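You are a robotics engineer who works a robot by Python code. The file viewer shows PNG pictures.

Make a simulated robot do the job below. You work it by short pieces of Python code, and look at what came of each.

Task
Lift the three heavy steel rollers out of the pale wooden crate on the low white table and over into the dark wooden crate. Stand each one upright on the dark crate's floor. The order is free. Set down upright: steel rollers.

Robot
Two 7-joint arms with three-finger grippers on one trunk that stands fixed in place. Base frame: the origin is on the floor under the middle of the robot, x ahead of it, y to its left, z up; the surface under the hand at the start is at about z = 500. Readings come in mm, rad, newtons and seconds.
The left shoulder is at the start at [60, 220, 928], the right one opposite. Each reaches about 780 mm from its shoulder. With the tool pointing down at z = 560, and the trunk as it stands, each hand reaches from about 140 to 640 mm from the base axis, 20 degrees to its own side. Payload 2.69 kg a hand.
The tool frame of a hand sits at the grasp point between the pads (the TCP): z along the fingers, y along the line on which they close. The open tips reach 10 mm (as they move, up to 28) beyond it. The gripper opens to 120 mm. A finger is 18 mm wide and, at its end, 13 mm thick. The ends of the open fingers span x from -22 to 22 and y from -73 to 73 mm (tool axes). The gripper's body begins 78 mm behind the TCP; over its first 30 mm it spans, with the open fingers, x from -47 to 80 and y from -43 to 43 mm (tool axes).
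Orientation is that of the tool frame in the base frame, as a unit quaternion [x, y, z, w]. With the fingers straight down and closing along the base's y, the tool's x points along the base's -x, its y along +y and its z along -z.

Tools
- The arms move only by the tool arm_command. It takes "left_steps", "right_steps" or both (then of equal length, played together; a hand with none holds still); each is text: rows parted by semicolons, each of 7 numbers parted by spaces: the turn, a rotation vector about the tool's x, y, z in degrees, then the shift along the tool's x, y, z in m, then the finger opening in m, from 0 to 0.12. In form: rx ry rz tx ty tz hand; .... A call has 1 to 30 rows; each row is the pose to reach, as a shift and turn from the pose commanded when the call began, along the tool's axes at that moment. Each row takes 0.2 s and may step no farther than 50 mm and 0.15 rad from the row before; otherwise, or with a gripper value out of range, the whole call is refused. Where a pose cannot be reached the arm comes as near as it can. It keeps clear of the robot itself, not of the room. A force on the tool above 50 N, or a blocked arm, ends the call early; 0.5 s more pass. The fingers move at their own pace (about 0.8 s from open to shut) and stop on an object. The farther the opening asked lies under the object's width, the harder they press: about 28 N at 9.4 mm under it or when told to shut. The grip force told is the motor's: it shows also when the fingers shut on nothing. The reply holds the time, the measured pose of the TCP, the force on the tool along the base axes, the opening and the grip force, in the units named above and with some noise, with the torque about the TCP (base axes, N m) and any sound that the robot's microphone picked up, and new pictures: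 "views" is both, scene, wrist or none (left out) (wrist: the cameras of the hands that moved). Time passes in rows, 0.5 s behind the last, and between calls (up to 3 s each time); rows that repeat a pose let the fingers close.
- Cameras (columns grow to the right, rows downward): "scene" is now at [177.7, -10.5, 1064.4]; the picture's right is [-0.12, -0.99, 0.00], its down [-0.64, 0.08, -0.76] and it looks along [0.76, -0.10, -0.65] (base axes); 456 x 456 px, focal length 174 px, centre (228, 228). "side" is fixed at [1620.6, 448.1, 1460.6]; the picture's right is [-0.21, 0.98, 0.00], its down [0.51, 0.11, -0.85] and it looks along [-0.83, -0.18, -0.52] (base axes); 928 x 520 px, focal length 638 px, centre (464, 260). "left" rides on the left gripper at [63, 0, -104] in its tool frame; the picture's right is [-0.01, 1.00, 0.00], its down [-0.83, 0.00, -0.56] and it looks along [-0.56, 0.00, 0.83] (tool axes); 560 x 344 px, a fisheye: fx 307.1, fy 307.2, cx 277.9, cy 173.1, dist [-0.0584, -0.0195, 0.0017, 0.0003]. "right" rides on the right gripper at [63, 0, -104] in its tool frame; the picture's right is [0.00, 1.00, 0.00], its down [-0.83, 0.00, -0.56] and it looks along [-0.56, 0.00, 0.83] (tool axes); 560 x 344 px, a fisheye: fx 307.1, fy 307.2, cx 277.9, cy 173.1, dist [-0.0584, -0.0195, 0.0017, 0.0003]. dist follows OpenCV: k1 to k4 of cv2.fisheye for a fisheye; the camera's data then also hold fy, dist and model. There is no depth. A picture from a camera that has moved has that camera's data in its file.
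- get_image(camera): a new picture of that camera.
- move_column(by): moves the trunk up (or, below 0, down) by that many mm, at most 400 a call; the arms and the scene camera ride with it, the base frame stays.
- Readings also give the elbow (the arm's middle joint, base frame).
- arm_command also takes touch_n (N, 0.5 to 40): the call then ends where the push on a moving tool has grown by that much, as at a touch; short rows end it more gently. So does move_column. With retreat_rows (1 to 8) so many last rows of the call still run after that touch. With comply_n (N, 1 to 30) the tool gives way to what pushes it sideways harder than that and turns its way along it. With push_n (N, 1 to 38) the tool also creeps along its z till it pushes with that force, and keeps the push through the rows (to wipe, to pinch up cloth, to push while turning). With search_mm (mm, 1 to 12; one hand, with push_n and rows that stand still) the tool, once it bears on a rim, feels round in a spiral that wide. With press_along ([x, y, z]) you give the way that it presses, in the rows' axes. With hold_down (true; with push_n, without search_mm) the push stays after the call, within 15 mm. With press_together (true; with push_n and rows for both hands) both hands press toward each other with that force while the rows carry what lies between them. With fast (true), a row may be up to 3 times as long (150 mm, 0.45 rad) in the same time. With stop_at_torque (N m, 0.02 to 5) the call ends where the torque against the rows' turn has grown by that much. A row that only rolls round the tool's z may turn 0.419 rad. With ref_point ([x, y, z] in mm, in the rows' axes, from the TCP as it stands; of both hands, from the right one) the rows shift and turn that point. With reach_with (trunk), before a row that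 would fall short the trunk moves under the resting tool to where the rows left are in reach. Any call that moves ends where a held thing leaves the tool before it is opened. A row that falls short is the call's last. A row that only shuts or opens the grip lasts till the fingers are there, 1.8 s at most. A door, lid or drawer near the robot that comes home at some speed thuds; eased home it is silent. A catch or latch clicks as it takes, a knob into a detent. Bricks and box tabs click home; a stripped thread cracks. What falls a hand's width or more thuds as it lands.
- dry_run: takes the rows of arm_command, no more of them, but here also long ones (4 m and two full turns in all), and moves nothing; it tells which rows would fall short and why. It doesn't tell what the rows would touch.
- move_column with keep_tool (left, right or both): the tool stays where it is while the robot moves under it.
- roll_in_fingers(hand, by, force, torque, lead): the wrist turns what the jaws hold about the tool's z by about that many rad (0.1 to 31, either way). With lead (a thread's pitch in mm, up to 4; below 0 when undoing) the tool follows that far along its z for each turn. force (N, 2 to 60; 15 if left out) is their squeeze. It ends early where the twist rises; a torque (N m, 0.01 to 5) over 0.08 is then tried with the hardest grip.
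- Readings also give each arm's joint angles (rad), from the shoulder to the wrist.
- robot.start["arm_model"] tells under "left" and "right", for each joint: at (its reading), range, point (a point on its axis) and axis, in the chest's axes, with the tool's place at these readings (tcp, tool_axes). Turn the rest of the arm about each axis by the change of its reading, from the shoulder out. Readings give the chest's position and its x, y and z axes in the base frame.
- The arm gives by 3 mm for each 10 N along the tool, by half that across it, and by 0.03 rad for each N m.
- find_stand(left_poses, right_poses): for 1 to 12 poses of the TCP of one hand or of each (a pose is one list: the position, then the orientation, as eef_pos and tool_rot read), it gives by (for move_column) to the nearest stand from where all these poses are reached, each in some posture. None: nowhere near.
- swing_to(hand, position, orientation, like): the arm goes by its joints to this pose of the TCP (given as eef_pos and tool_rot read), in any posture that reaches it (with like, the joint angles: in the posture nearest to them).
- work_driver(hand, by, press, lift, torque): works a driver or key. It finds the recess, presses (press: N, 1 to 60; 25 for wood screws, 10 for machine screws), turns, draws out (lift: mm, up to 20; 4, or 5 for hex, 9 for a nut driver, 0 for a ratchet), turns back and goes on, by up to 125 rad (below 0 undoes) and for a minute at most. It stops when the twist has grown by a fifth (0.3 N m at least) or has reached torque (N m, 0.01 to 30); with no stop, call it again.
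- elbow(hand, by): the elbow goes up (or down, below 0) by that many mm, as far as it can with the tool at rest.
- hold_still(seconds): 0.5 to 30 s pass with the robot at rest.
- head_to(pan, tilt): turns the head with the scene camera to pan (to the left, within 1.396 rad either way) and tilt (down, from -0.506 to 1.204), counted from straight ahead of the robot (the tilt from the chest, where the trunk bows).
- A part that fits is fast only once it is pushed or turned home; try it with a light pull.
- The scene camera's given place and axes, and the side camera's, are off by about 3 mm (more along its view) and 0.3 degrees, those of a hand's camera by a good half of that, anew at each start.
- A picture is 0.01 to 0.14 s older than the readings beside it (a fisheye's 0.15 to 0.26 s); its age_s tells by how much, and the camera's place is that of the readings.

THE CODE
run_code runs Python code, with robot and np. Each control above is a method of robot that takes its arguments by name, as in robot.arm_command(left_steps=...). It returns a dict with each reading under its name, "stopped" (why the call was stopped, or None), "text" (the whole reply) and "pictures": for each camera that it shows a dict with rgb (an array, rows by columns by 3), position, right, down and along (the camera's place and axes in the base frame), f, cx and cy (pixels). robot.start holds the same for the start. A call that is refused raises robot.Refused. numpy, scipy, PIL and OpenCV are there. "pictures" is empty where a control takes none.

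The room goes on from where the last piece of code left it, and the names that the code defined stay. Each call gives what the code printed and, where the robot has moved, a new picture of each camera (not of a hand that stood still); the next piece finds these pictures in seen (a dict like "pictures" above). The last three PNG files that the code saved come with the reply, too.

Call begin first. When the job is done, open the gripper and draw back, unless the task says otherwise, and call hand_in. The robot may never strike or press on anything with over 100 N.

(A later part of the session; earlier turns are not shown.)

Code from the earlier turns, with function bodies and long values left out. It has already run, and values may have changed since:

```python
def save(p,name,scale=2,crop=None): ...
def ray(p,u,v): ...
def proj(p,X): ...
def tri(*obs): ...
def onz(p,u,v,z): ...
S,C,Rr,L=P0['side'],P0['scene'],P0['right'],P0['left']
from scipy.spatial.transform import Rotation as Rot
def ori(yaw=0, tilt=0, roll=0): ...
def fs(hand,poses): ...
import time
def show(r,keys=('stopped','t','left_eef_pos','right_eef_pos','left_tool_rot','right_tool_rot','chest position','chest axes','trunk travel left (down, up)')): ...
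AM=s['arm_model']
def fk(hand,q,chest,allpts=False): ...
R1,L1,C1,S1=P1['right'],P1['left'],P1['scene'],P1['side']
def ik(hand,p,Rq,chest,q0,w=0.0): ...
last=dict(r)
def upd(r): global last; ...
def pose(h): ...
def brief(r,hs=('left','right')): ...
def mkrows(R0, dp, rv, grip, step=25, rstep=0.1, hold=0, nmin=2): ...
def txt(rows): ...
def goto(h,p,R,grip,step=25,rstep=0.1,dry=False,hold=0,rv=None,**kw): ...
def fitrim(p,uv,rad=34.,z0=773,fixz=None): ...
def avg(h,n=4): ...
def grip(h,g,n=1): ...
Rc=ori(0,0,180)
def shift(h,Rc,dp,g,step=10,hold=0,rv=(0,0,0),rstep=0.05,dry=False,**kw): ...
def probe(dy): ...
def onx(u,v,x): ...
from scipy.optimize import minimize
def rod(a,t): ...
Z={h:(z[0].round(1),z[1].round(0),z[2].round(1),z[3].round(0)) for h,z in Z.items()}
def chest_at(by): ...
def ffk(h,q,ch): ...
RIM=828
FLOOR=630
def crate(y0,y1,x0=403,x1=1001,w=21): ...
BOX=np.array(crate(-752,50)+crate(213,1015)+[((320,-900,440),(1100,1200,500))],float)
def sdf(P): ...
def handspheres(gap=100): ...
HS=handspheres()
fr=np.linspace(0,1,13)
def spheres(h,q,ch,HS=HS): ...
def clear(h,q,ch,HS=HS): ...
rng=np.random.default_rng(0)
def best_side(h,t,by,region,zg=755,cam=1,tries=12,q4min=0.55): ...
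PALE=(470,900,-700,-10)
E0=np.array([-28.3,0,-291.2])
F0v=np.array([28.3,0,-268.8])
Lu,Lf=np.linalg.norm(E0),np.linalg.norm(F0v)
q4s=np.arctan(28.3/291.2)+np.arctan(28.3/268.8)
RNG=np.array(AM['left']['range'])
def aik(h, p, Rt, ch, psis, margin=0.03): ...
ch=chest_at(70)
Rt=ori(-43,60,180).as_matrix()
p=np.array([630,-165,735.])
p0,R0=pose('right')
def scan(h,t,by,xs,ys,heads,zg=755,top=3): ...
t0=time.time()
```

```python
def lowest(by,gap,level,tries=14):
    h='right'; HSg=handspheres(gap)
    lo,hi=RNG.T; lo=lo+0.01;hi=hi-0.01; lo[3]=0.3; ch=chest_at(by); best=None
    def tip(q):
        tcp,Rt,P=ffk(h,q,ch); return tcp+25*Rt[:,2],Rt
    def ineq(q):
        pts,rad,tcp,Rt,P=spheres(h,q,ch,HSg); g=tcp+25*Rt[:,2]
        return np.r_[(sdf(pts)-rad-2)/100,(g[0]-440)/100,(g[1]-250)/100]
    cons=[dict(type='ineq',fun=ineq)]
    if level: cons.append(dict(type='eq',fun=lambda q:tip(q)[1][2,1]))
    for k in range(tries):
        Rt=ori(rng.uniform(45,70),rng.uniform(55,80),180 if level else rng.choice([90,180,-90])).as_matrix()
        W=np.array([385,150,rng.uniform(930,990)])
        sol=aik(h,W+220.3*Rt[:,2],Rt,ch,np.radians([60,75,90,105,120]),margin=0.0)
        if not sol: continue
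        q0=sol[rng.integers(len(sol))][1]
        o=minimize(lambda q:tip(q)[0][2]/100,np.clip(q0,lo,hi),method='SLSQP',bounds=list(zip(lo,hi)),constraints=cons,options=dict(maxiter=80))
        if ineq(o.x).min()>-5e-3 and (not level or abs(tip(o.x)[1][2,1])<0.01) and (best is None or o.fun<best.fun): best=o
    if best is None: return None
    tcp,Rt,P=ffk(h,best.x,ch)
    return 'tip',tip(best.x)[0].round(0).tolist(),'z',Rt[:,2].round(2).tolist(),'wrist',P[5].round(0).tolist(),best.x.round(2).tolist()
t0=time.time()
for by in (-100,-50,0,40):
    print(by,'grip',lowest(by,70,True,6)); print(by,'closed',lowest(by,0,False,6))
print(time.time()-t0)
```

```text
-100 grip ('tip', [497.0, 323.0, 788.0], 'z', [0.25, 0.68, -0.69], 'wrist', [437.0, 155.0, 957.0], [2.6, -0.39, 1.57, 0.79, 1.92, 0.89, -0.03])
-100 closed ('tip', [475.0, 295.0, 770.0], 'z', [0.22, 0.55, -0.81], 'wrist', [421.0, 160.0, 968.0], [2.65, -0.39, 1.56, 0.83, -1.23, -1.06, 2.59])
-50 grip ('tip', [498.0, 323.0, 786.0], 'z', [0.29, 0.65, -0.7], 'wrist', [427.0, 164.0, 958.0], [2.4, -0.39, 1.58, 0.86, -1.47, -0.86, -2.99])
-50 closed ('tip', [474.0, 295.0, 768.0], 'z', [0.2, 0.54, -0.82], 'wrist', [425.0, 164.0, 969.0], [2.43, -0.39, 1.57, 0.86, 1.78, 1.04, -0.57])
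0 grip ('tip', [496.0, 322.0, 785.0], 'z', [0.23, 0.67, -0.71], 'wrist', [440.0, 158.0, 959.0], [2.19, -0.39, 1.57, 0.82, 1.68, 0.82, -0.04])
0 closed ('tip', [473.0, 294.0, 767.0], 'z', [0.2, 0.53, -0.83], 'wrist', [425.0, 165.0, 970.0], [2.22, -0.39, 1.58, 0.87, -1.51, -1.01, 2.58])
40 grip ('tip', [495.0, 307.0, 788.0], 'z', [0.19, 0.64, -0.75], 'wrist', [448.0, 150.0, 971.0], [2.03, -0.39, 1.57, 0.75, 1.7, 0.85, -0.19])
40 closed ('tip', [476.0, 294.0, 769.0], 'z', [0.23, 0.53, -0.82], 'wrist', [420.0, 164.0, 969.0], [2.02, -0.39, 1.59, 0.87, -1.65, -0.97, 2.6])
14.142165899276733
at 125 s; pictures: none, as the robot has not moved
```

```python
def report(h,g,hd,t,by,depth=38,psis=(0,15,30,45,60,75)):
    ch=chest_at(by); Rt=ori(hd,t,180).as_matrix(); p=np.array(g,float)+depth*Rt[:,2]
    out=[]
    for psi,q in aik(h,p,Rt,ch,np.radians(psis),margin=0.02):
        if q[5]<0: out.append((round(np.degrees(psi)),round(clear(h,q,ch).min()),q.round(2).tolist()))
    return (p-220.3*Rt[:,2]).round(0).tolist(),out
for g,hd in (((545,-200,758),-75),((550,-205,758),-70),((560,-190,758),-65),((540,-205,758),-80),((600,-160,758),-50)):
    for by in (0,35):
        w,o=report('left',g,hd,62,by); print(g,hd,by,w)
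        for a in o: print('    ',a)
for g,hd in (((600,320,758),-70),((660,320,758),-45),((720,400,758),0),((640,520,758),55)):
    for t in (62,75):
        w,o=report('left',g,hd,t,0); print(g,hd,t,w)
        for a in o: print('    ',a)
```

```text
(545, -200, 758) -75 0 [503.0, -45.0, 844.0]
     (30, 19, [2.36, -0.3, 0.61, 0.97, 1.04, -0.42, 1.22])
     (45, 12, [2.28, -0.21, 0.82, 0.97, 0.59, -0.33, 1.46])
     (60, 4, [2.18, -0.14, 1.04, 0.97, -0.02, -0.29, 1.85])
     (75, -6, [2.07, -0.09, 1.26, 0.97, -0.62, -0.33, 2.25])
(545, -200, 758) -75 35 [503.0, -45.0, 844.0]
     (30, 20, [2.16, -0.33, 0.55, 0.83, 1.02, -0.46, 1.22])
     (45, 14, [2.1, -0.25, 0.78, 0.83, 0.62, -0.38, 1.4])
     (60, 7, [2.02, -0.19, 1.0, 0.83, 0.11, -0.34, 1.69])
     (75, -2, [1.93, -0.15, 1.23, 0.83, -0.43, -0.36, 2.01])
(550, -205, 758) -70 0 [495.0, -54.0, 844.0]
     (30, 21, [2.37, -0.32, 0.62, 0.99, 1.17, -0.32, 1.15])
     (45, 16, [2.28, -0.23, 0.83, 0.99, 0.66, -0.22, 1.44])
     (60, 7, [2.19, -0.16, 1.04, 0.99, -0.18, -0.19, 2.06])
     (75, -3, [2.08, -0.11, 1.26, 0.99, -0.9, -0.26, 2.57])
(550, -205, 758) -70 35 [495.0, -54.0, 844.0]
     (30, 20, [2.18, -0.35, 0.56, 0.85, 1.14, -0.36, 1.16])
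     (45, 18, [2.11, -0.27, 0.78, 0.85, 0.7, -0.27, 1.37])
     (60, 10, [2.02, -0.2, 1.0, 0.85, 0.05, -0.23, 1.8])
     (75, 2, [1.93, -0.16, 1.23, 0.85, -0.62, -0.26, 2.24])
(560, -190, 758) -65 0 [492.0, -44.0, 844.0]
     (30, 20, [2.39, -0.28, 0.62, 1.05, 1.41, -0.26, 0.94])
     (45, 13, [2.3, -0.19, 0.83, 1.05, 0.9, -0.13, 1.23])
     (60, 4, [2.2, -0.12, 1.04, 1.05, -0.55, -0.1, 2.46])
(560, -190, 758) -65 35 [492.0, -44.0, 844.0]
     (30, 20, [2.2, -0.32, 0.57, 0.93, 1.36, -0.29, 0.97])
     (45, 15, [2.13, -0.23, 0.78, 0.93, 0.92, -0.18, 1.18])
     (60, 7, [2.04, -0.16, 1.0, 0.93, -0.04, -0.13, 1.92])
     (75, -2, [1.94, -0.11, 1.23, 0.93, -0.96, -0.19, 2.62])
(540, -205, 758) -80 0 [512.0, -46.0, 844.0]
     (30, 19, [2.32, -0.32, 0.6, 0.88, 0.91, -0.52, 1.31])
     (45, 12, [2.25, -0.23, 0.82, 0.88, 0.51, -0.45, 1.5])
     (60, 3, [2.16, -0.17, 1.04, 0.88, 0.03, -0.42, 1.77])
     (75, -5, [2.06, -0.13, 1.26, 0.88, -0.45, -0.44, 2.04])
(540, -205, 758) -80 35 [512.0, -46.0, 844.0]
     (30, 20, [2.12, -0.35, 0.54, 0.72, 0.89, -0.57, 1.32])
     (45, 14, [2.07, -0.28, 0.77, 0.72, 0.52, -0.51, 1.46])
     (60, 7, [1.99, -0.23, 1.0, 0.72, 0.11, -0.48, 1.65])
     (75, -1, [1.91, -0.19, 1.23, 0.72, -0.32, -0.49, 1.86])
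(600, -160, 758) -50 0 [497.0, -37.0, 844.0]
     (15, 21, [2.45, -0.38, 0.41, 1.05, 2.16, -0.24, 0.55])
     (30, 16, [2.39, -0.27, 0.61, 1.05, 2.41, -0.14, 0.07])
     (60, 1, [2.2, -0.1, 1.04, 1.05, -2.26, -0.18, -2.0])
     (75, -7, [2.08, -0.05, 1.26, 1.05, -2.14, -0.29, -2.35])
(600, -160, 758) -50 35 [497.0, -37.0, 844.0]
     (30, 17, [2.2, -0.3, 0.57, 0.93, 2.17, -0.15, 0.29])
     (45, 11, [2.13, -0.21, 0.78, 0.93, 2.82, -0.07, -0.59])
     (60, 4, [2.04, -0.14, 1.0, 0.93, -2.32, -0.11, -1.97])
     (75, -3, [1.94, -0.09, 1.23, 0.93, -2.1, -0.21, -2.43])
(600, 320, 758) -70 62 [545.0, 471.0, 844.0]
     (0, 6, [2.26, 0.47, -0.07, 0.6, 1.08, -1.46, 1.1])
     (15, 6, [2.25, 0.55, 0.18, 0.6, 0.82, -1.4, 1.15])
     (30, 6, [2.22, 0.62, 0.45, 0.6, 0.56, -1.35, 1.21])
     (45, 6, [2.17, 0.68, 0.73, 0.6, 0.29, -1.31, 1.29])
     (60, 6, [2.1, 0.73, 1.03, 0.6, 0.02, -1.3, 1.37])
     (75, 0, [2.0, 0.75, 1.35, 0.6, -0.25, -1.31, 1.45])
(600, 320, 758) -70 75 [540.0, 485.0, 805.0]
     (0, -12, [2.05, 0.51, 0.02, 0.37, 1.27, -1.61, 1.13])
     (15, -14, [2.05, 0.55, 0.29, 0.37, 1.01, -1.56, 1.16])
     (30, -18, [2.02, 0.59, 0.56, 0.37, 0.75, -1.52, 1.19])
     (45, -22, [1.99, 0.63, 0.83, 0.37, 0.49, -1.49, 1.23])
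     (60, -28, [1.94, 0.65, 1.12, 0.37, 0.23, -1.48, 1.27])
     (75, -34, [1.89, 0.67, 1.41, 0.37, -0.03, -1.47, 1.32])
(660, 320, 758) -45 62 [546.0, 434.0, 844.0]
     (0, -3, [2.36, 0.4, -0.1, 0.81, 1.31, -1.02, 1.16])
     (15, -3, [2.36, 0.5, 0.14, 0.81, 1.05, -0.92, 1.21])
     (30, -3, [2.32, 0.6, 0.4, 0.81, 0.75, -0.84, 1.29])
     (45, -3, [2.26, 0.68, 0.68, 0.81, 0.43, -0.78, 1.42])
     (60, -3, [2.16, 0.75, 0.99, 0.81, 0.08, -0.75, 1.57])
     (75, -3, [2.04, 0.79, 1.32, 0.81, -0.27, -0.76, 1.72])
(660, 320, 758) -45 75 [535.0, 445.0, 805.0]
     (0, -4, [2.27, 0.44, -0.07, 0.79, 1.56, -1.14, 0.98])
     (15, -4, [2.26, 0.53, 0.18, 0.79, 1.31, -1.04, 1.0])
     (30, -4, [2.23, 0.62, 0.44, 0.79, 1.04, -0.94, 1.05])
     (45, -9, [2.16, 0.7, 0.72, 0.79, 0.75, -0.86, 1.13])
     (60, -19, [2.06, 0.77, 1.04, 0.79, 0.43, -0.8, 1.24])
     (75, -29, [1.93, 0.8, 1.37, 0.79, 0.09, -0.78, 1.39])
(720, 400, 758) 0 62 [559.0, 400.0, 844.0]
     (0, 47, [2.35, 0.34, -0.08, 0.82, 1.79, -0.31, 1.17])
     (15, 44, [2.35, 0.44, 0.16, 0.82, 1.6, -0.2, 1.12])
     (30, 38, [2.32, 0.53, 0.42, 0.82, 1.26, -0.1, 1.22])
     (45, 29, [2.26, 0.62, 0.69, 0.82, -0.56, -0.04, 2.81])
     (60, 18, [2.16, 0.68, 0.99, 0.82, -1.44, -0.14, -2.83])
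     (75, 6, [2.04, 0.73, 1.31, 0.82, -1.68, -0.25, -2.83])
(720, 400, 758) 0 75 [544.0, 400.0, 805.0]
     (0, 20, [2.31, 0.35, -0.07, 0.89, 2.42, -0.54, 0.55])
     (15, 15, [2.31, 0.46, 0.17, 0.89, 2.34, -0.45, 0.37])
     (30, 8, [2.27, 0.56, 0.43, 0.89, 2.29, -0.37, 0.17])
     (45, -1, [2.2, 0.65, 0.7, 0.89, 2.29, -0.28, -0.07])
     (60, -13, [2.09, 0.72, 1.01, 0.89, 2.39, -0.19, -0.42])
     (75, -27, [1.96, 0.77, 1.34, 0.89, 2.77, -0.13, -1.04])
(640, 520, 758) 55 62 [548.0, 388.0, 844.0]
     (0, 48, [2.43, 0.32, -0.1, 0.97, -1.71, -0.55, -1.08])
     (15, 44, [2.42, 0.43, 0.13, 0.97, -1.9, -0.67, -1.13])
     (30, 38, [2.39, 0.55, 0.38, 0.97, -2.07, -0.79, -1.2])
     (45, 30, [2.32, 0.65, 0.66, 0.97, -2.24, -0.9, -1.3])
     (60, 18, [2.21, 0.73, 0.96, 0.97, -2.41, -0.99, -1.4])
     (75, 5, [2.06, 0.78, 1.29, 0.97, -2.57, -1.07, -1.52])
(640, 520, 758) 55 75 [539.0, 376.0, 805.0]
     (0, 23, [2.36, 0.3, -0.08, 1.01, -2.11, -0.74, -0.69])
     (15, 18, [2.36, 0.43, 0.15, 1.01, -2.26, -0.85, -0.8])
     (30, 11, [2.32, 0.54, 0.4, 1.01, -2.42, -0.95, -0.92])
     (45, 1, [2.24, 0.65, 0.68, 1.01, -2.57, -1.02, -1.04])
     (60, -11, [2.13, 0.73, 0.99, 1.01, -2.73, -1.09, -1.18])
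at 125 s; pictures: none, as the robot has not moved
```

```python
cmd={h:pose(h) for h in ('left','right')}
def curch(r=None):
    r=r or last; return np.array(r['chest position']),np.array(r['chest axes']).T
def swivel(h,q,ch):
    tcp,Rt,P=ffk(h,q,ch); u=P[5]-P[1];u/=np.linalg.norm(u); up=np.array([0,0,1.])-u*u[2]; up/=np.linalg.norm(up); out=np.cross(up,u)*(1 if h=='left' else -1)
    e=P[3]-P[1]; return np.degrees(np.arctan2(e@out,e@up))
def st(h,r=None):
    r=r or last; q=np.array(r[h+'_joint angles']);ch=curch(r); HSg=handspheres(r[h+'_finger_gap']); c=clear(h,q,ch,HSg); n=len(HSg)
    Rm=Rot.from_quat(r[h+'_tool_rot']).as_matrix()
    print(f"{r['t']} {h} {r[h+'_eef_pos']} hd {np.degrees(np.arctan2(Rm[1,2],Rm[0,2])):.0f} t {np.degrees(np.arccos(-Rm[2,2])):.1f} yz {np.degrees(np.arcsin(Rm[2,1])):.1f} F {r[h+'_contact_force']} T {r[h+'_wrist_torque']} gap {r[h+'_finger_gap']}/{r[h+'_finger_force']} psi {swivel(h,q,ch):.0f} clr hand {c[:n].min():.0f} arm {c[n:].min():.0f} q {q.round(2).tolist()} cz {r['chest position'][2]}"+(f" STOP {r['stopped']}" if r['stopped'] else ''))
    known=('t:','left_','right_','trunk travel','chest ','head pan','left joints allow','right joints allow')
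    for l in r['text'].splitlines():
        if not l.startswith(known): print('  >>',l)
G={'left':0.12,'right':0.11}
def path_rows(h,poses,g):
    p0,R0=cmd[h]
    return [list(np.degrees((R0.inv()*R).as_rotvec()))+list(R0.inv().apply(np.array(p)-p0)/1000)+[g] for p,R in poses]
def interp(h,p,R,step,rstep,about=None):
    p0,R0=cmd[h]; p=np.array(p,float); rv=(R0.inv()*R).as_rotvec()
    n=int(np.ceil(max(np.linalg.norm(p-p0)/step,np.linalg.norm(rv)/rstep,1)))+2
    v=np.minimum(np.minimum(np.arange(1,n+1),np.arange(n,0,-1))/3.,1); sfr=np.cumsum(v)/v.sum()
    a_=np.zeros(3) if about is None else np.array(about,float)
    out=[]
    for a in sfr:
        Ra=R0*Rot.from_rotvec(rv*a); c=(p0+R0.apply(a_))*(1-a)+(p+R.apply(a_))*a
        out.append((c-Ra.apply(a_),Ra))
    return out
def mv(h,p=None,R=None,g=None,d=None,step=25,rstep=0.1,hold=0,free=True,dry=False,about=None,quiet=False,**kw):
    p0,R0=cmd[h]
    if p is None: p=p0+(0 if d is None else np.array(d,float))
    if R is None: R=R0
    if g is None: g=G[h]
    poses=interp(h,p,R,step,rstep,about); poses+=[poses[-1]]*hold
    assert len(poses)<=30,len(poses)
    rows=path_rows(h,poses,g)
    if dry: return robot.dry_run(**{h+'_steps':txt(rows)})['text']
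    r=upd(robot.arm_command(**{h+'_steps':txt(rows)},**kw)); G[h]=g
    pm,Rm=pose(h); p=np.array(p,float)
    if r['stopped']: cmd[h]=(pm,Rm)
    elif free and np.linalg.norm(r[h+'_contact_force'])<3:
        k=0.3 if np.linalg.norm(pm-p)<5 else 1.0
        cmd[h]=(p+k*(pm-p),R*Rot.from_rotvec(k*(R.inv()*Rm).as_rotvec()))
    else: cmd[h]=(p,R)
    if not quiet: st(h)
    return r
def gr(h,g,n=2):
    r=upd(robot.arm_command(**{h+'_steps':'; '.join(['0 0 0 0 0 0 %.4f'%g]*n)})); G[h]=g; st(h); return r
def pic(cam,scale=3,crop=None,name=None):
    p=robot.get_image(camera=cam)['pictures'][cam]; save(p,name or cam+'.png',scale,crop); return p
mv('right',(510,-204,880),ori(0,0,-90),0.09)
mv('right',(510,-204,810),hold=2)
R9=pic('right')
```

```text
129.4 right [509.4, -205.2, 881.9] hd -90 t 0.3 yz 0.0 F [0.3, -0.2, 0.0] T [0.02, -0.01, 0.03] gap 90.3/0.1 psi 57 clr hand 40 arm 245 q [2.59, 0.49, 0.91, 1.33, -0.98, -1.4, -0.96] cz 1003.3
130.8 right [507.9, -205.0, 810.3] hd -101 t 0.4 yz 0.1 F [-0.6, -0.5, 0.2] T [-0.01, 0.01, 0.04] gap 90.3/0.0 psi 56 clr hand 19 arm 182 q [2.47, 0.51, 0.88, 1.4, -1.06, -1.25, -0.92] cz 1003.7
at 131 s; pictures: scene, right, side, right.png
```

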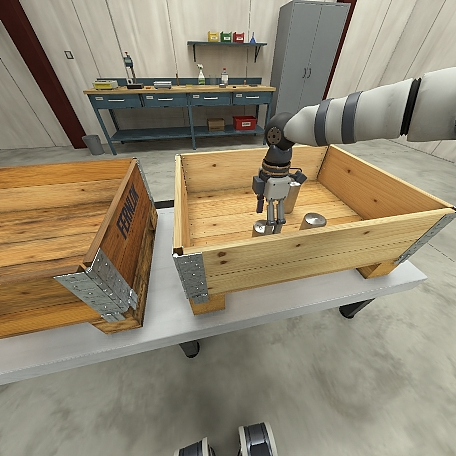

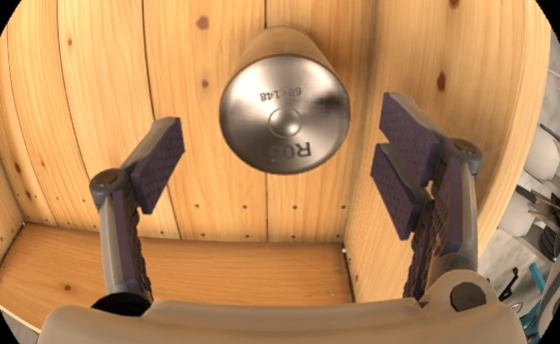

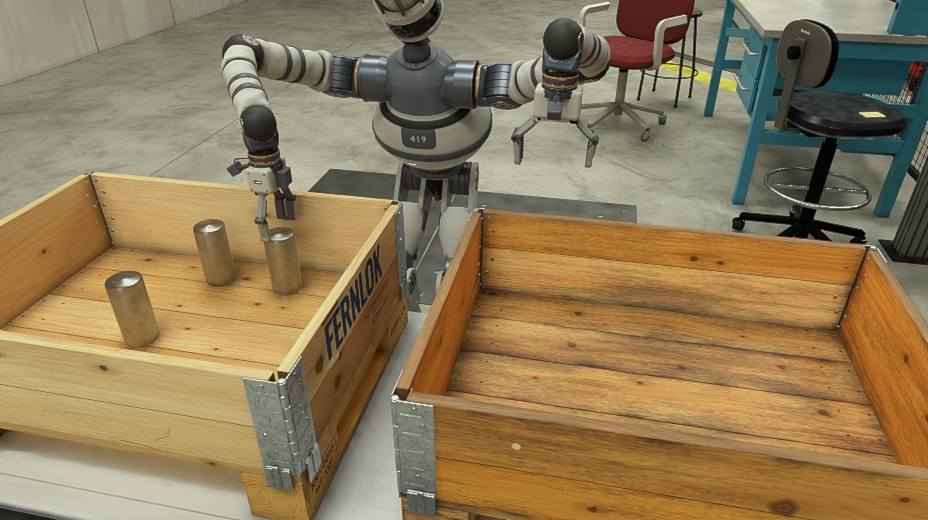

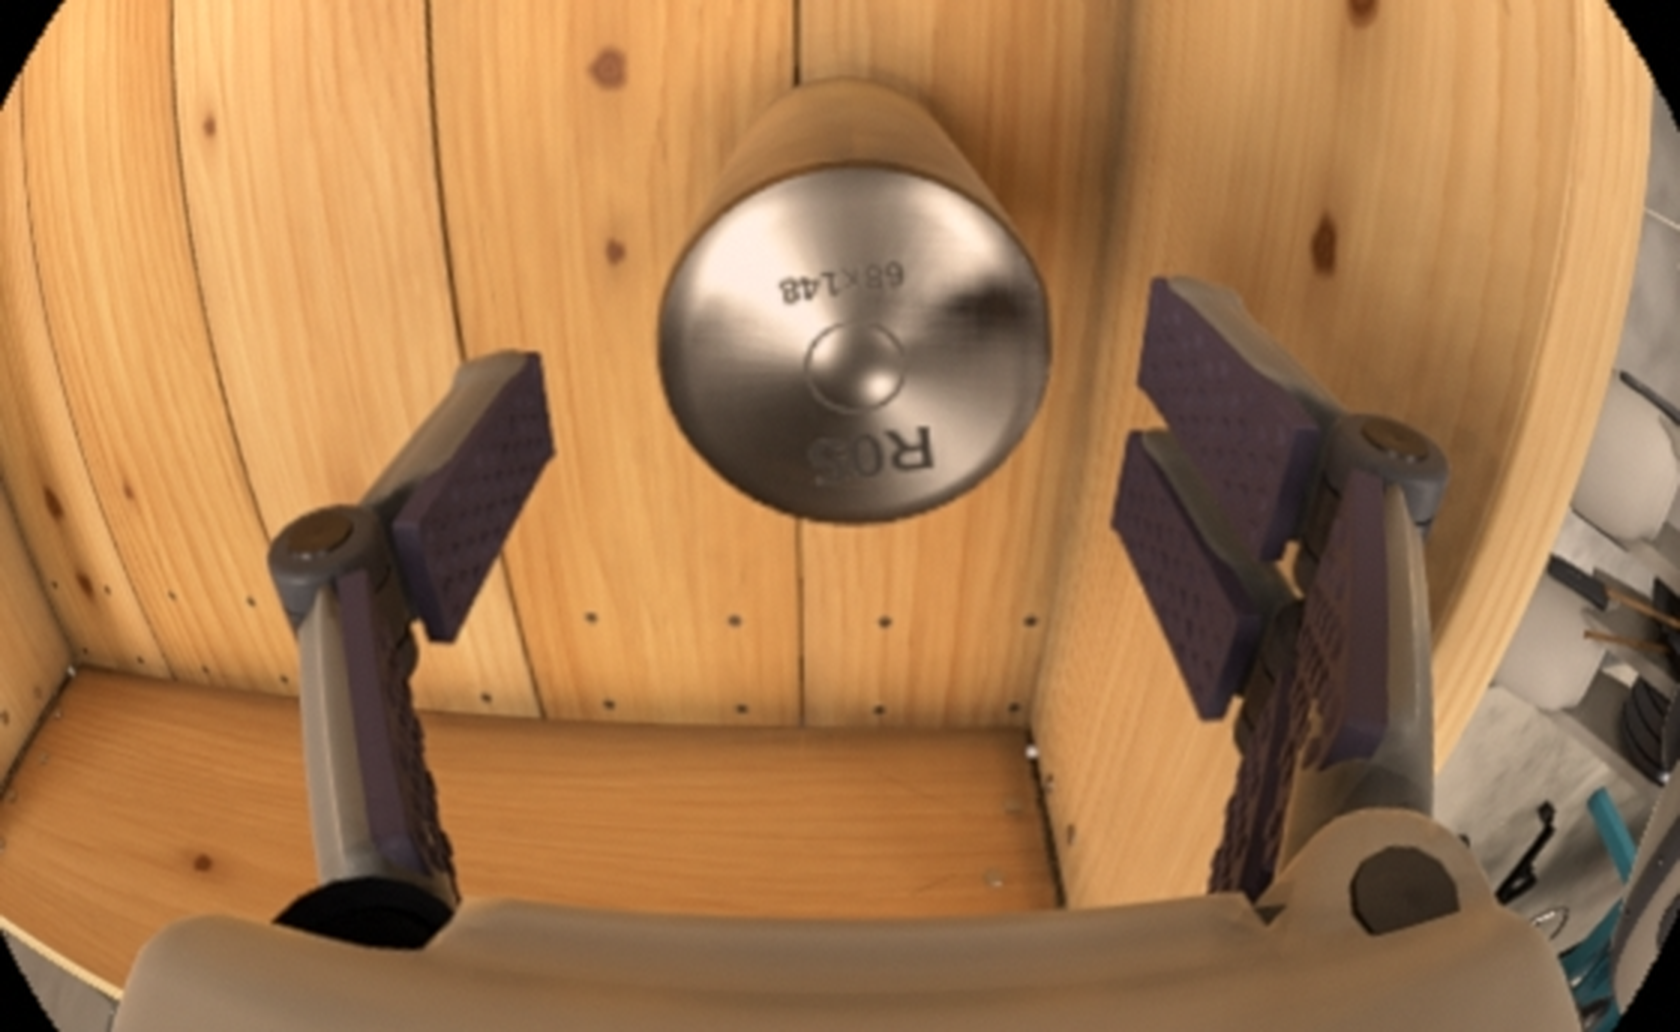

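```python
c,_=fitrim(R9,np.array([(658,345),(1052,345),(855,160),(855,524)])/3);print(c,onz(R9,855/3,368/3,776))
mv('right',(c[0],c[1],730),step=10,touch_n=6,g=0.088)
gr('right',0.0)
mv('right',d=(0,0,8),step=2,hold=2,free=False)
for i in range(4):
    mv('right',d=(11,0,0),step=2.5,hold=1,free=False)
```

```text
[ 506.7 -204.4  772.1] [ 507. -204.  776.]
134.6 right [505.3, -203.1, 730.0] hd -101 t 0.4 yz 0.1 F [-0.2, 0.0, 0.2] T [-0.03, 0.04, -0.01] gap 88.5/0.1 psi 53 clr hand 13 arm 111 q [2.35, 0.49, 0.82, 1.42, -1.13, -1.09, -0.87] cz 1000.3
136.0 right [506.8, -203.8, 730.0] hd -90 t 0.3 yz 0.0 F [0.4, -1.7, 2.7] T [0.02, 0.03, 0.0] gap 66.6/28.3 psi 53 clr hand 24 arm 110 q [2.35, 0.49, 0.82, 1.42, -1.13, -1.09, -0.87] cz 1000.3
137.7 right [506.8, -203.9, 730.1] hd -90 t 0.2 yz 0.0 F [2.4, 5.4, -20.3] T [0.18, -0.13, -0.04] gap 66.6/27.8 psi 53 clr hand 24 arm 111 q [2.35, 0.5, 0.82, 1.43, -1.13, -1.08, -0.87] cz 1000.6
139.4 right [514.2, -203.8, 731.7] hd -169 t 0.8 yz 0.8 F [-8.5, 1.6, -15.4] T [-0.01, 0.09, -0.02] gap 66.6/27.8 psi 53 clr hand 31 arm 115 q [2.33, 0.48, 0.83, 1.36, -1.1, -1.11, -0.92] cz 999.6
141.1 right [524.9, -205.3, 732.4] hd -157 t 0.6 yz 0.6 F [-7.8, 0.4, -15.4] T [0.04, 0.0, 0.0] gap 66.6/27.9 psi 53 clr hand 43 arm 119 q [2.31, 0.45, 0.84, 1.29, -1.09, -1.13, -0.96] cz 999.6
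142.8 right [535.2, -204.3, 732.7] hd -155 t 1.0 yz 0.9 F [-8.8, -2.5, -12.5] T [-0.05, 0.01, 0.0] gap 66.6/26.7 psi 53 clr hand 53 arm 122 q [2.28, 0.42, 0.85, 1.21, -1.07, -1.16, -1.0] cz 999.7
144.5 right [546.4, -204.5, 732.0] hd -158 t 0.9 yz 0.8 F [-8.8, 0.5, -10.9] T [0.03, 0.08, -0.01] gap 66.6/27.9 psi 53 clr hand 64 arm 124 q [2.26, 0.39, 0.86, 1.13, -1.05, -1.18, -1.04] cz 999.6
at 145 s; pictures: scene, right, side
```

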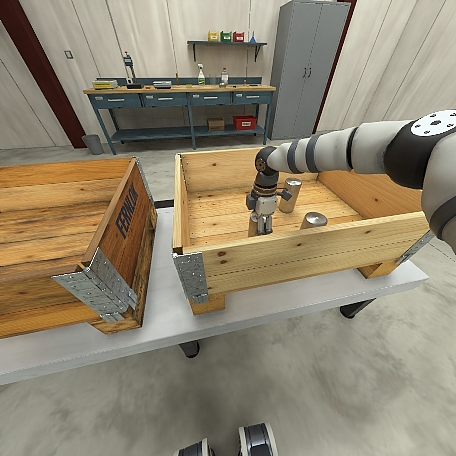

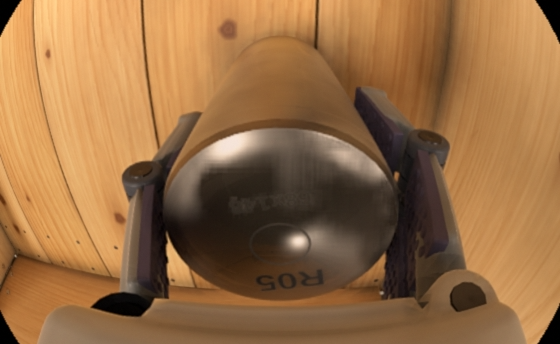

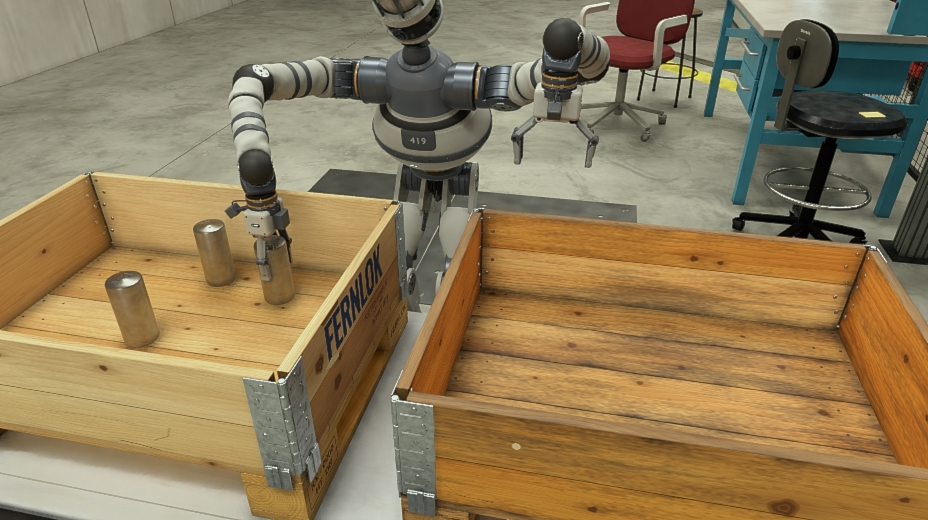

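```python
mv('right',d=(-3,0,-5),step=2,hold=1,free=False)
gr('right',0.10)
mv('right',d=(0,0,150),step=20)
mv('right',(480,-450,960),step=25)
r=upd(robot.move_column(by=-35)); cmd={h:pose(h) for h in cmd}; st('left');st('right')
mv('left',(450,330,990),ori(0,0,90),step=25,rstep=0.12)
mv('left',(450,270,990),ori(0,0,0),step=25,rstep=0.12)
mv('left',(450,200,990),ori(-75,0,180),step=25,rstep=0.12)
print(mv('left',(556,-120,990),ori(-75,62,180),dry=True))
```

```text
145.8 right [544.0, -203.8, 731.8] hd -45 t 0.2 yz -0.2 F [-8.8, -0.9, -1.5] T [0.03, -0.26, -0.04] gap 66.6/28.0 psi 53 clr hand 62 arm 124 q [2.27, 0.4, 0.85, 1.16, -1.06, -1.15, -1.02] cz 1000.6
147.7 right [543.6, -203.9, 731.5] hd -18 t 0.3 yz -0.2 F [0.2, -0.5, 0.7] T [0.0, -0.02, 0.02] gap 99.4/0.1 psi 53 clr hand 46 arm 124 q [2.27, 0.41, 0.85, 1.17, -1.06, -1.14, -1.01] cz 1000.8
149.9 right [546.9, -204.4, 883.8] hd -0 t 0.0 yz 0.0 F [-0.5, -0.2, -0.1] T [0.01, 0.01, -0.01] gap 99.4/0.1 psi 55 clr hand 66 arm 244 q [2.52, 0.38, 0.92, 1.05, -0.94, -1.47, -1.1] cz 998.1
153.0 right [480.8, -449.9, 960.8] hd -135 t 0.1 yz 0.1 F [0.4, 0.4, -0.6] T [0.03, -0.01, 0.0] gap 99.4/0.2 psi 67 clr hand 107 arm 293 q [2.75, 0.8, 0.78, 0.93, -1.06, -1.73, -1.61] cz 999.9
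154.1 left [469.0, 379.7, 954.8] hd -108 t 0.4 yz 0.3 F [0.4, 0.4, 0.3] T [-0.02, -0.01, 0.03] gap 120.0/0.1 psi 68 clr hand 106 arm 287 q [2.96, 0.79, 0.8, 1.19, -1.0, -1.74, -2.93] cz 964.6
154.1 right [481.0, -449.5, 927.8] hd -135 t 0.1 yz 0.1 F [0.1, -0.1, -0.2] T [0.01, 0.0, -0.01] gap 99.4/0.0 psi 53 clr hand 73 arm 272 q [2.96, 0.72, 0.45, 0.99, -0.83, -1.62, -1.67] cz 964.6
157.7 left [449.2, 327.8, 989.6] hd 98 t 0.6 yz -0.1 F [-0.1, 0.0, -0.1] T [-0.03, 0.0, 0.01] gap 120.0/0.1 psi 74 clr hand 138 arm 295 q [2.98, 0.76, 0.98, 1.28, -1.01, -1.85, -1.17] cz 963.3
161.4 left [451.4, 270.4, 990.1] hd 72 t 0.4 yz 0.3 F [0.2, 0.3, 0.7] T [-0.02, -0.04, 0.01] gap 120.0/0.0 psi 68 clr hand 135 arm 296 q [2.98, 0.67, 0.99, 1.35, -0.93, -1.78, 0.54] cz 963.3
code26:11: RuntimeWarning: invalid value encountered in arccos
  print(f"{r['t']} {h} {r[h+'_eef_pos']} hd {np.degrees(np.arctan2(Rm[1,2],Rm[0,2])):.0f} t {np.degrees(np.arccos(-Rm[2,2])):.1f} yz {np.degrees(np.arcsin(Rm[2,1])):.1f} F {r[h+'_contact_force']} T {r[h+'_wrist_torque']} gap {r[h+'_finger_gap']}/{r[h+'_finger_force']} psi {swivel(h,q,ch):.0f} clr hand {c[:n].min():.0f} arm {c[n:].min():.0f} q {q.round(2).tolist()} cz {r['chest position'][2]}"+(f" STOP {r['stopped']}" if r['stopped'] else ''))
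165.4 left [447.9, 201.5, 990.0] hd -0 t nan yz 0.0 F [0.2, 0.3, 0.3] T [0.01, 0.01, 0.03] gap 120.0/0.2 psi 62 clr hand 135 arm 295 q [2.96, 0.54, 1.03, 1.37, -0.85, -1.73, 2.51] cz 963.3
every row is in reach
at 165 s; pictures: scene, right, left, side
```

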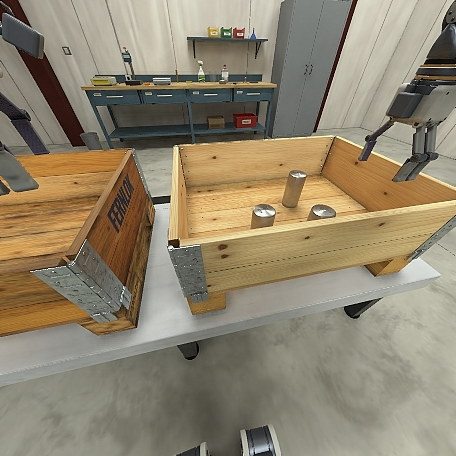

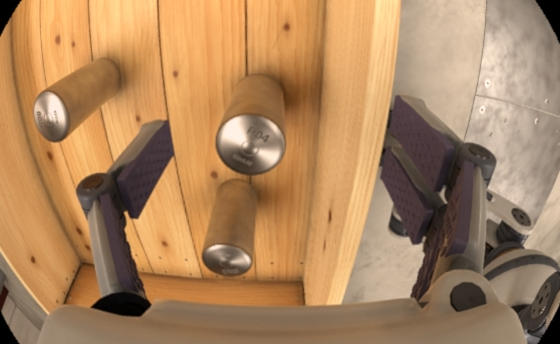

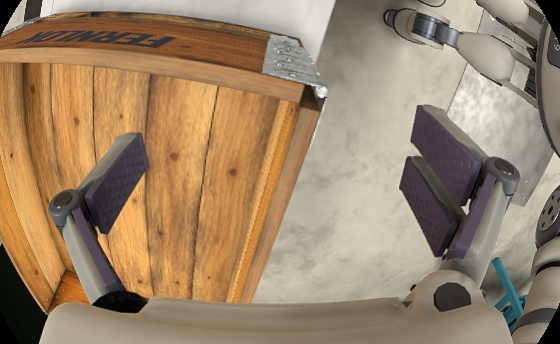

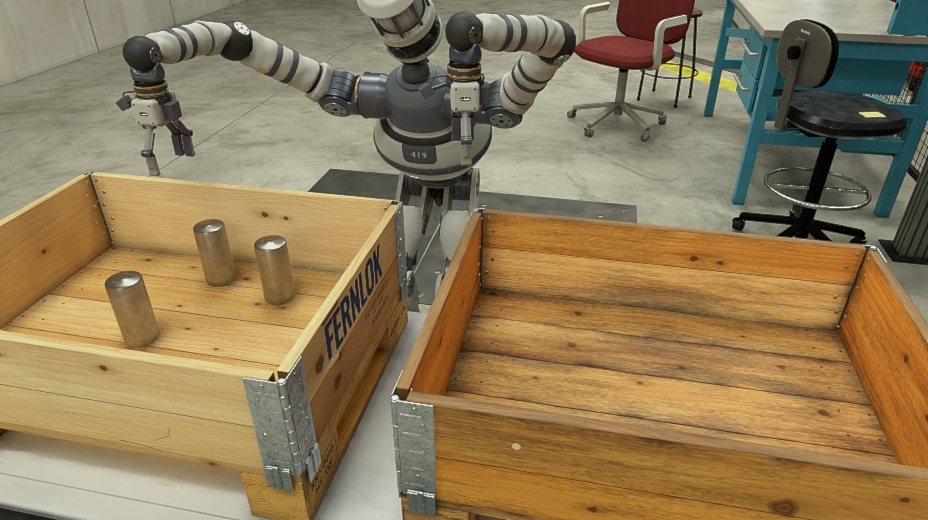

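```python
import warnings; warnings.filterwarnings('ignore')
mv('left',(520,-100,980),ori(-75,62,180),step=25,rstep=0.1)
mv('left',(545,-195,880),step=20)
r=upd(robot.elbow(hand='left',by=60)); st('left')
LA=pic('left')
```

```text
168.9 left [519.4, -100.3, 979.3] hd -75 t 61.9 yz 0.1 F [0.4, 0.4, 0.0] T [-0.04, -0.03, 0.02] gap 120.0/0.0 psi 73 clr hand 126 arm 206 q [2.51, 0.39, 1.36, 1.47, -0.7, -0.56, 2.61] cz 963.6
171.1 left [545.6, -195.9, 880.0] hd -75 t 62.0 yz 0.1 F [0.7, -0.2, 0.5] T [-0.04, 0.01, -0.01] gap 120.0/0.0 psi 72 clr hand 56 arm 121 q [2.28, 0.07, 1.32, 1.18, -0.74, -0.43, 2.52] cz 965.4
172.4 left [545.6, -195.5, 880.1] hd -75 t 62.2 yz 0.0 F [0.9, -0.3, -1.0] T [0.02, 0.04, -0.01] gap 120.0/0.0 psi 46 clr hand 57 arm 123 q [2.51, -0.04, 0.93, 1.18, 0.28, -0.36, 1.84] cz 962.6
at 172 s; pictures: scene, left, side, left.png
```

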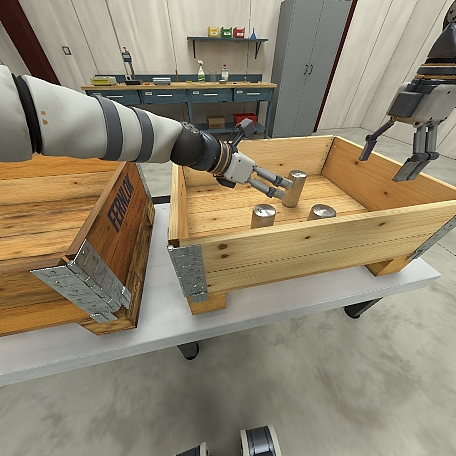

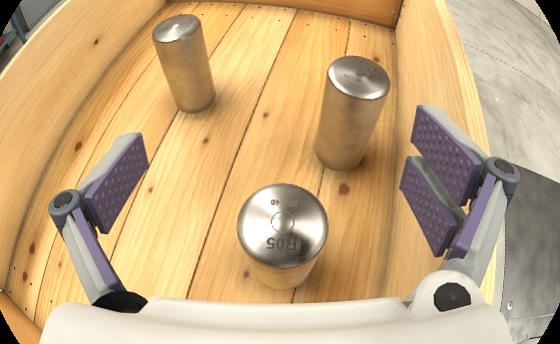

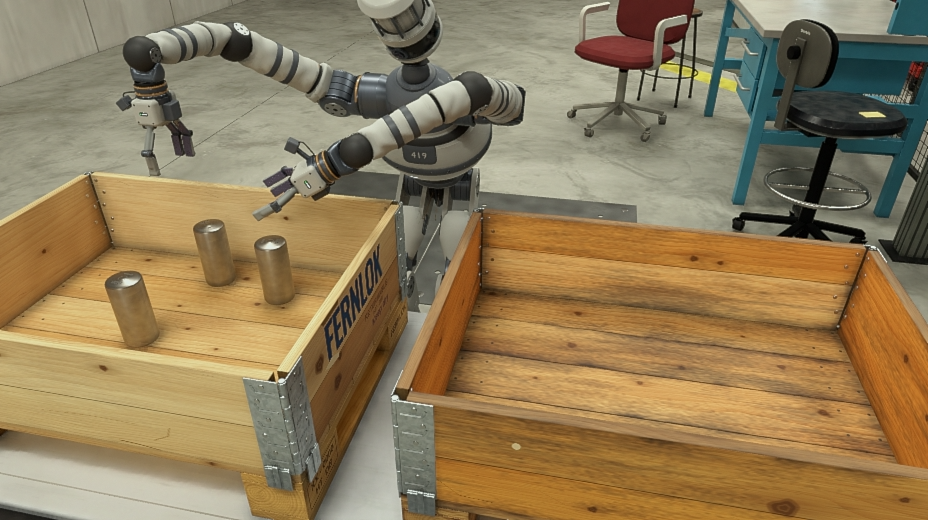

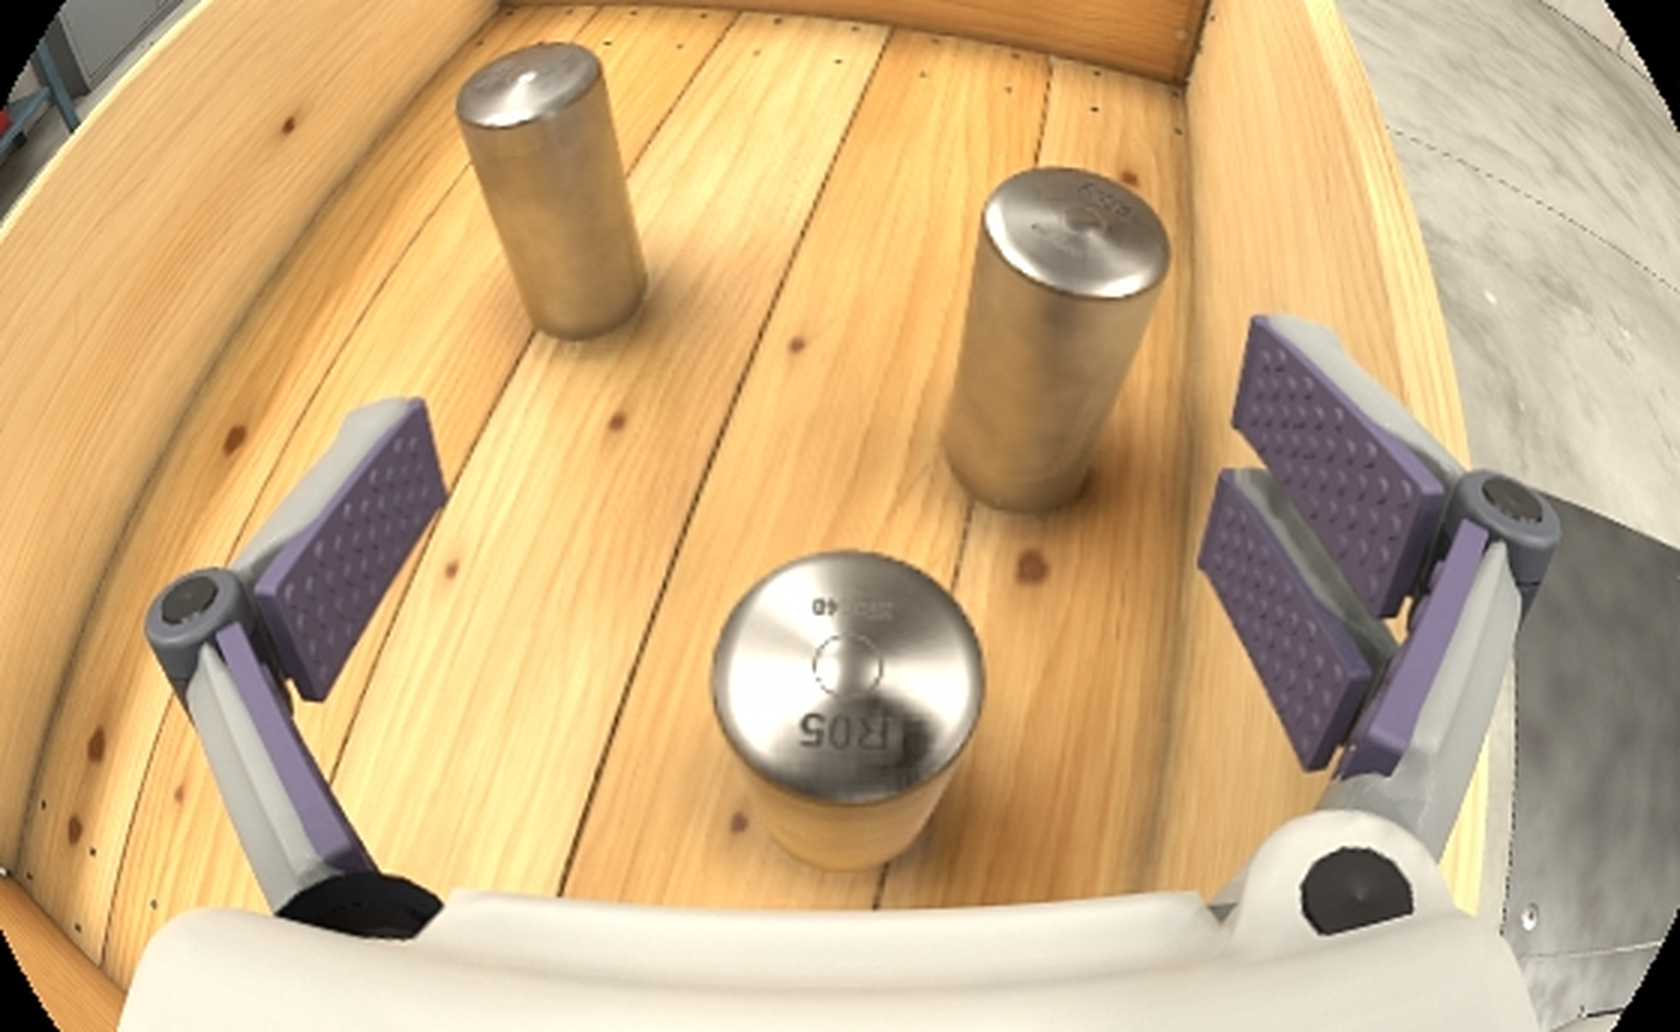

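```python
c,_=fitrim(LA,np.array([(712,672),(987,672),(848,549),(848,803)])/3);print(c,onz(LA,848/3,667/3,776))
print('B',onz(LA,1082/3,222/3,776),'C',onz(LA,530/3,76/3,776), tri((LA,530/3,76/3),(R1,390/3,672/3),(S,248/2,560/2)))
r=upd(robot.elbow(hand='left',by=40)); st('left')
def sidepose(cxy,hd,t,zc,h=25,top=776,back=0):
    R=ori(hd,t,180); u=np.array([np.cos(np.radians(hd)),np.sin(np.radians(hd)),0])
    return np.array([cxy[0],cxy[1],top-h])+zc*R.as_matrix()[:,2]-back*u,R
p,R=sidepose(c,-75,62,36,back=14);print(p)
mv('left',p+[0,0,80],R,step=15)
mv('left',p+[0,0,40],R,step=10,touch_n=6)
```

```text
[ 546.3 -207.1  769.8] [ 546.5 -205.8  776. ]
B [ 507.  -377.4  776. ] C [ 742.8 -421.9  776. ] (array([ 739.9, -416.8,  775.6]), [3.4, 4.0, 1.0])
173.7 left [545.9, -195.0, 880.3] hd -75 t 62.0 yz 0.1 F [-0.3, -0.2, -0.4] T [0.0, 0.0, 0.02] gap 120.0/0.1 psi 10 clr hand 56 arm 123 q [2.71, -0.29, 0.43, 1.18, 1.27, -0.62, 1.29] cz 965.3
[ 550.90338487 -224.28006623  734.09902374]
175.5 left [549.8, -227.1, 814.3] hd -75 t 61.9 yz 0.1 F [0.3, -0.7, 0.0] T [-0.03, -0.04, -0.04] gap 120.0/0.1 psi 22 clr hand 35 arm 75 q [2.46, -0.31, 0.55, 1.03, 1.11, -0.49, 1.28] cz 965.8
177.6 left [550.7, -222.6, 775.1] hd -75 t 61.9 yz 0.1 F [0.4, 0.6, -0.5] T [0.0, -0.01, 0.01] gap 120.0/0.0 psi 27 clr hand 35 arm 43 q [2.35, -0.3, 0.56, 0.99, 1.11, -0.46, 1.19] cz 965.8
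at 178 s; pictures: scene, left, side
```

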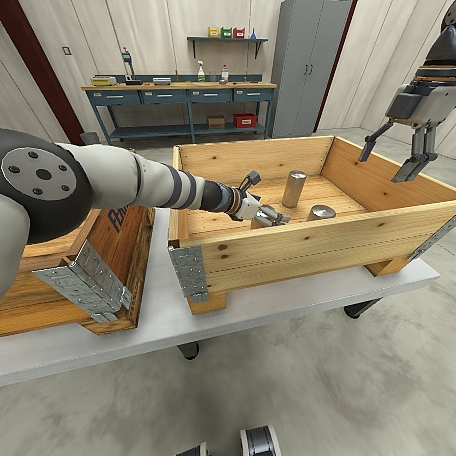

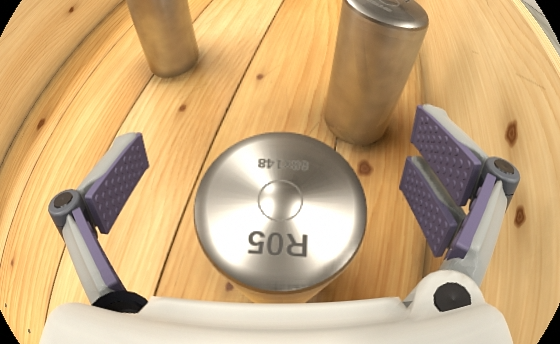

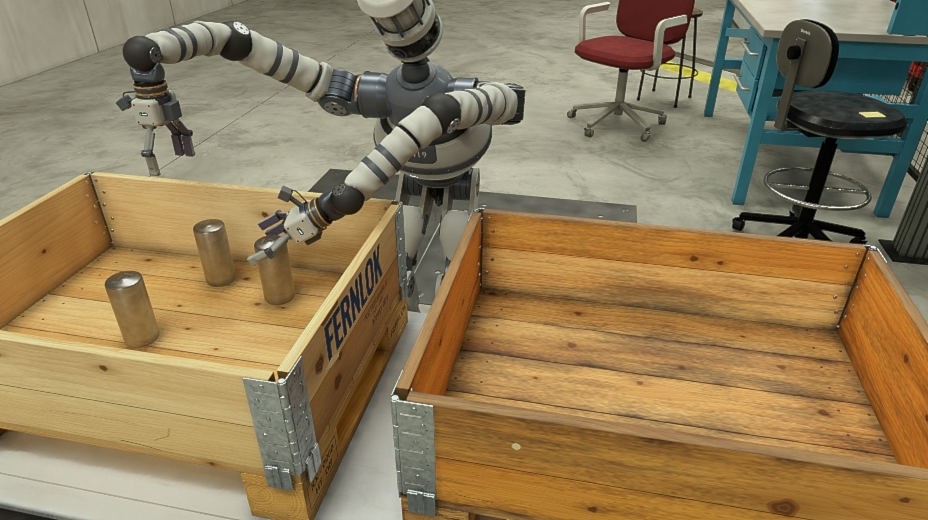

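```python
u=np.array([np.cos(np.radians(-75)),np.sin(np.radians(-75)),0])
mv('left',p+6*u+[0,0,15],R,step=6,touch_n=5)
mv('left',p+8*u+[0,0,1],R,step=4,touch_n=5)
mv('left',d=14*u,step=1.5,touch_n=3)
LB=pic('left'); pic('side',6,(220,150,420,320)); pic('scene',5,(150,150,340,290))
```

```text
179.4 left [552.5, -230.1, 749.5] hd -75 t 61.9 yz 0.1 F [0.4, -0.8, 0.1] T [0.02, -0.02, 0.01] gap 120.0/0.1 psi 27 clr hand 36 arm 26 q [2.26, -0.32, 0.54, 0.91, 1.1, -0.46, 1.18] cz 965.8
180.8 left [553.3, -232.4, 734.5] hd -75 t 62.2 yz 0.0 F [-0.3, 0.2, -0.2] T [0.0, -0.03, 0.0] gap 120.0/0.2 psi 28 clr hand 37 arm 17 q [2.22, -0.34, 0.53, 0.86, 1.09, -0.47, 1.18] cz 965.8
182.7 left [554.9, -236.4, 733.7] hd -75 t 62.3 yz -0.1 F [0.2, 2.9, -0.1] T [-0.15, 0.06, -0.04] gap 120.0/0.1 psi 31 clr hand 39 arm 17 q [2.19, -0.34, 0.58, 0.82, 0.99, -0.45, 1.24] cz 964.8 STOP stopped in row 7 (left hand): the force on the tool changed by as much as was asked; the commanded pose now lies on the row's line, as far along as the tool got
  >> stopped in row 7 (left hand): the force on the tool changed by as much as was asked; the commanded pose now lies on the row's line, as far along as the tool got
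at 183 s; pictures: scene, left, side, left.png, side.png, scene.png
```

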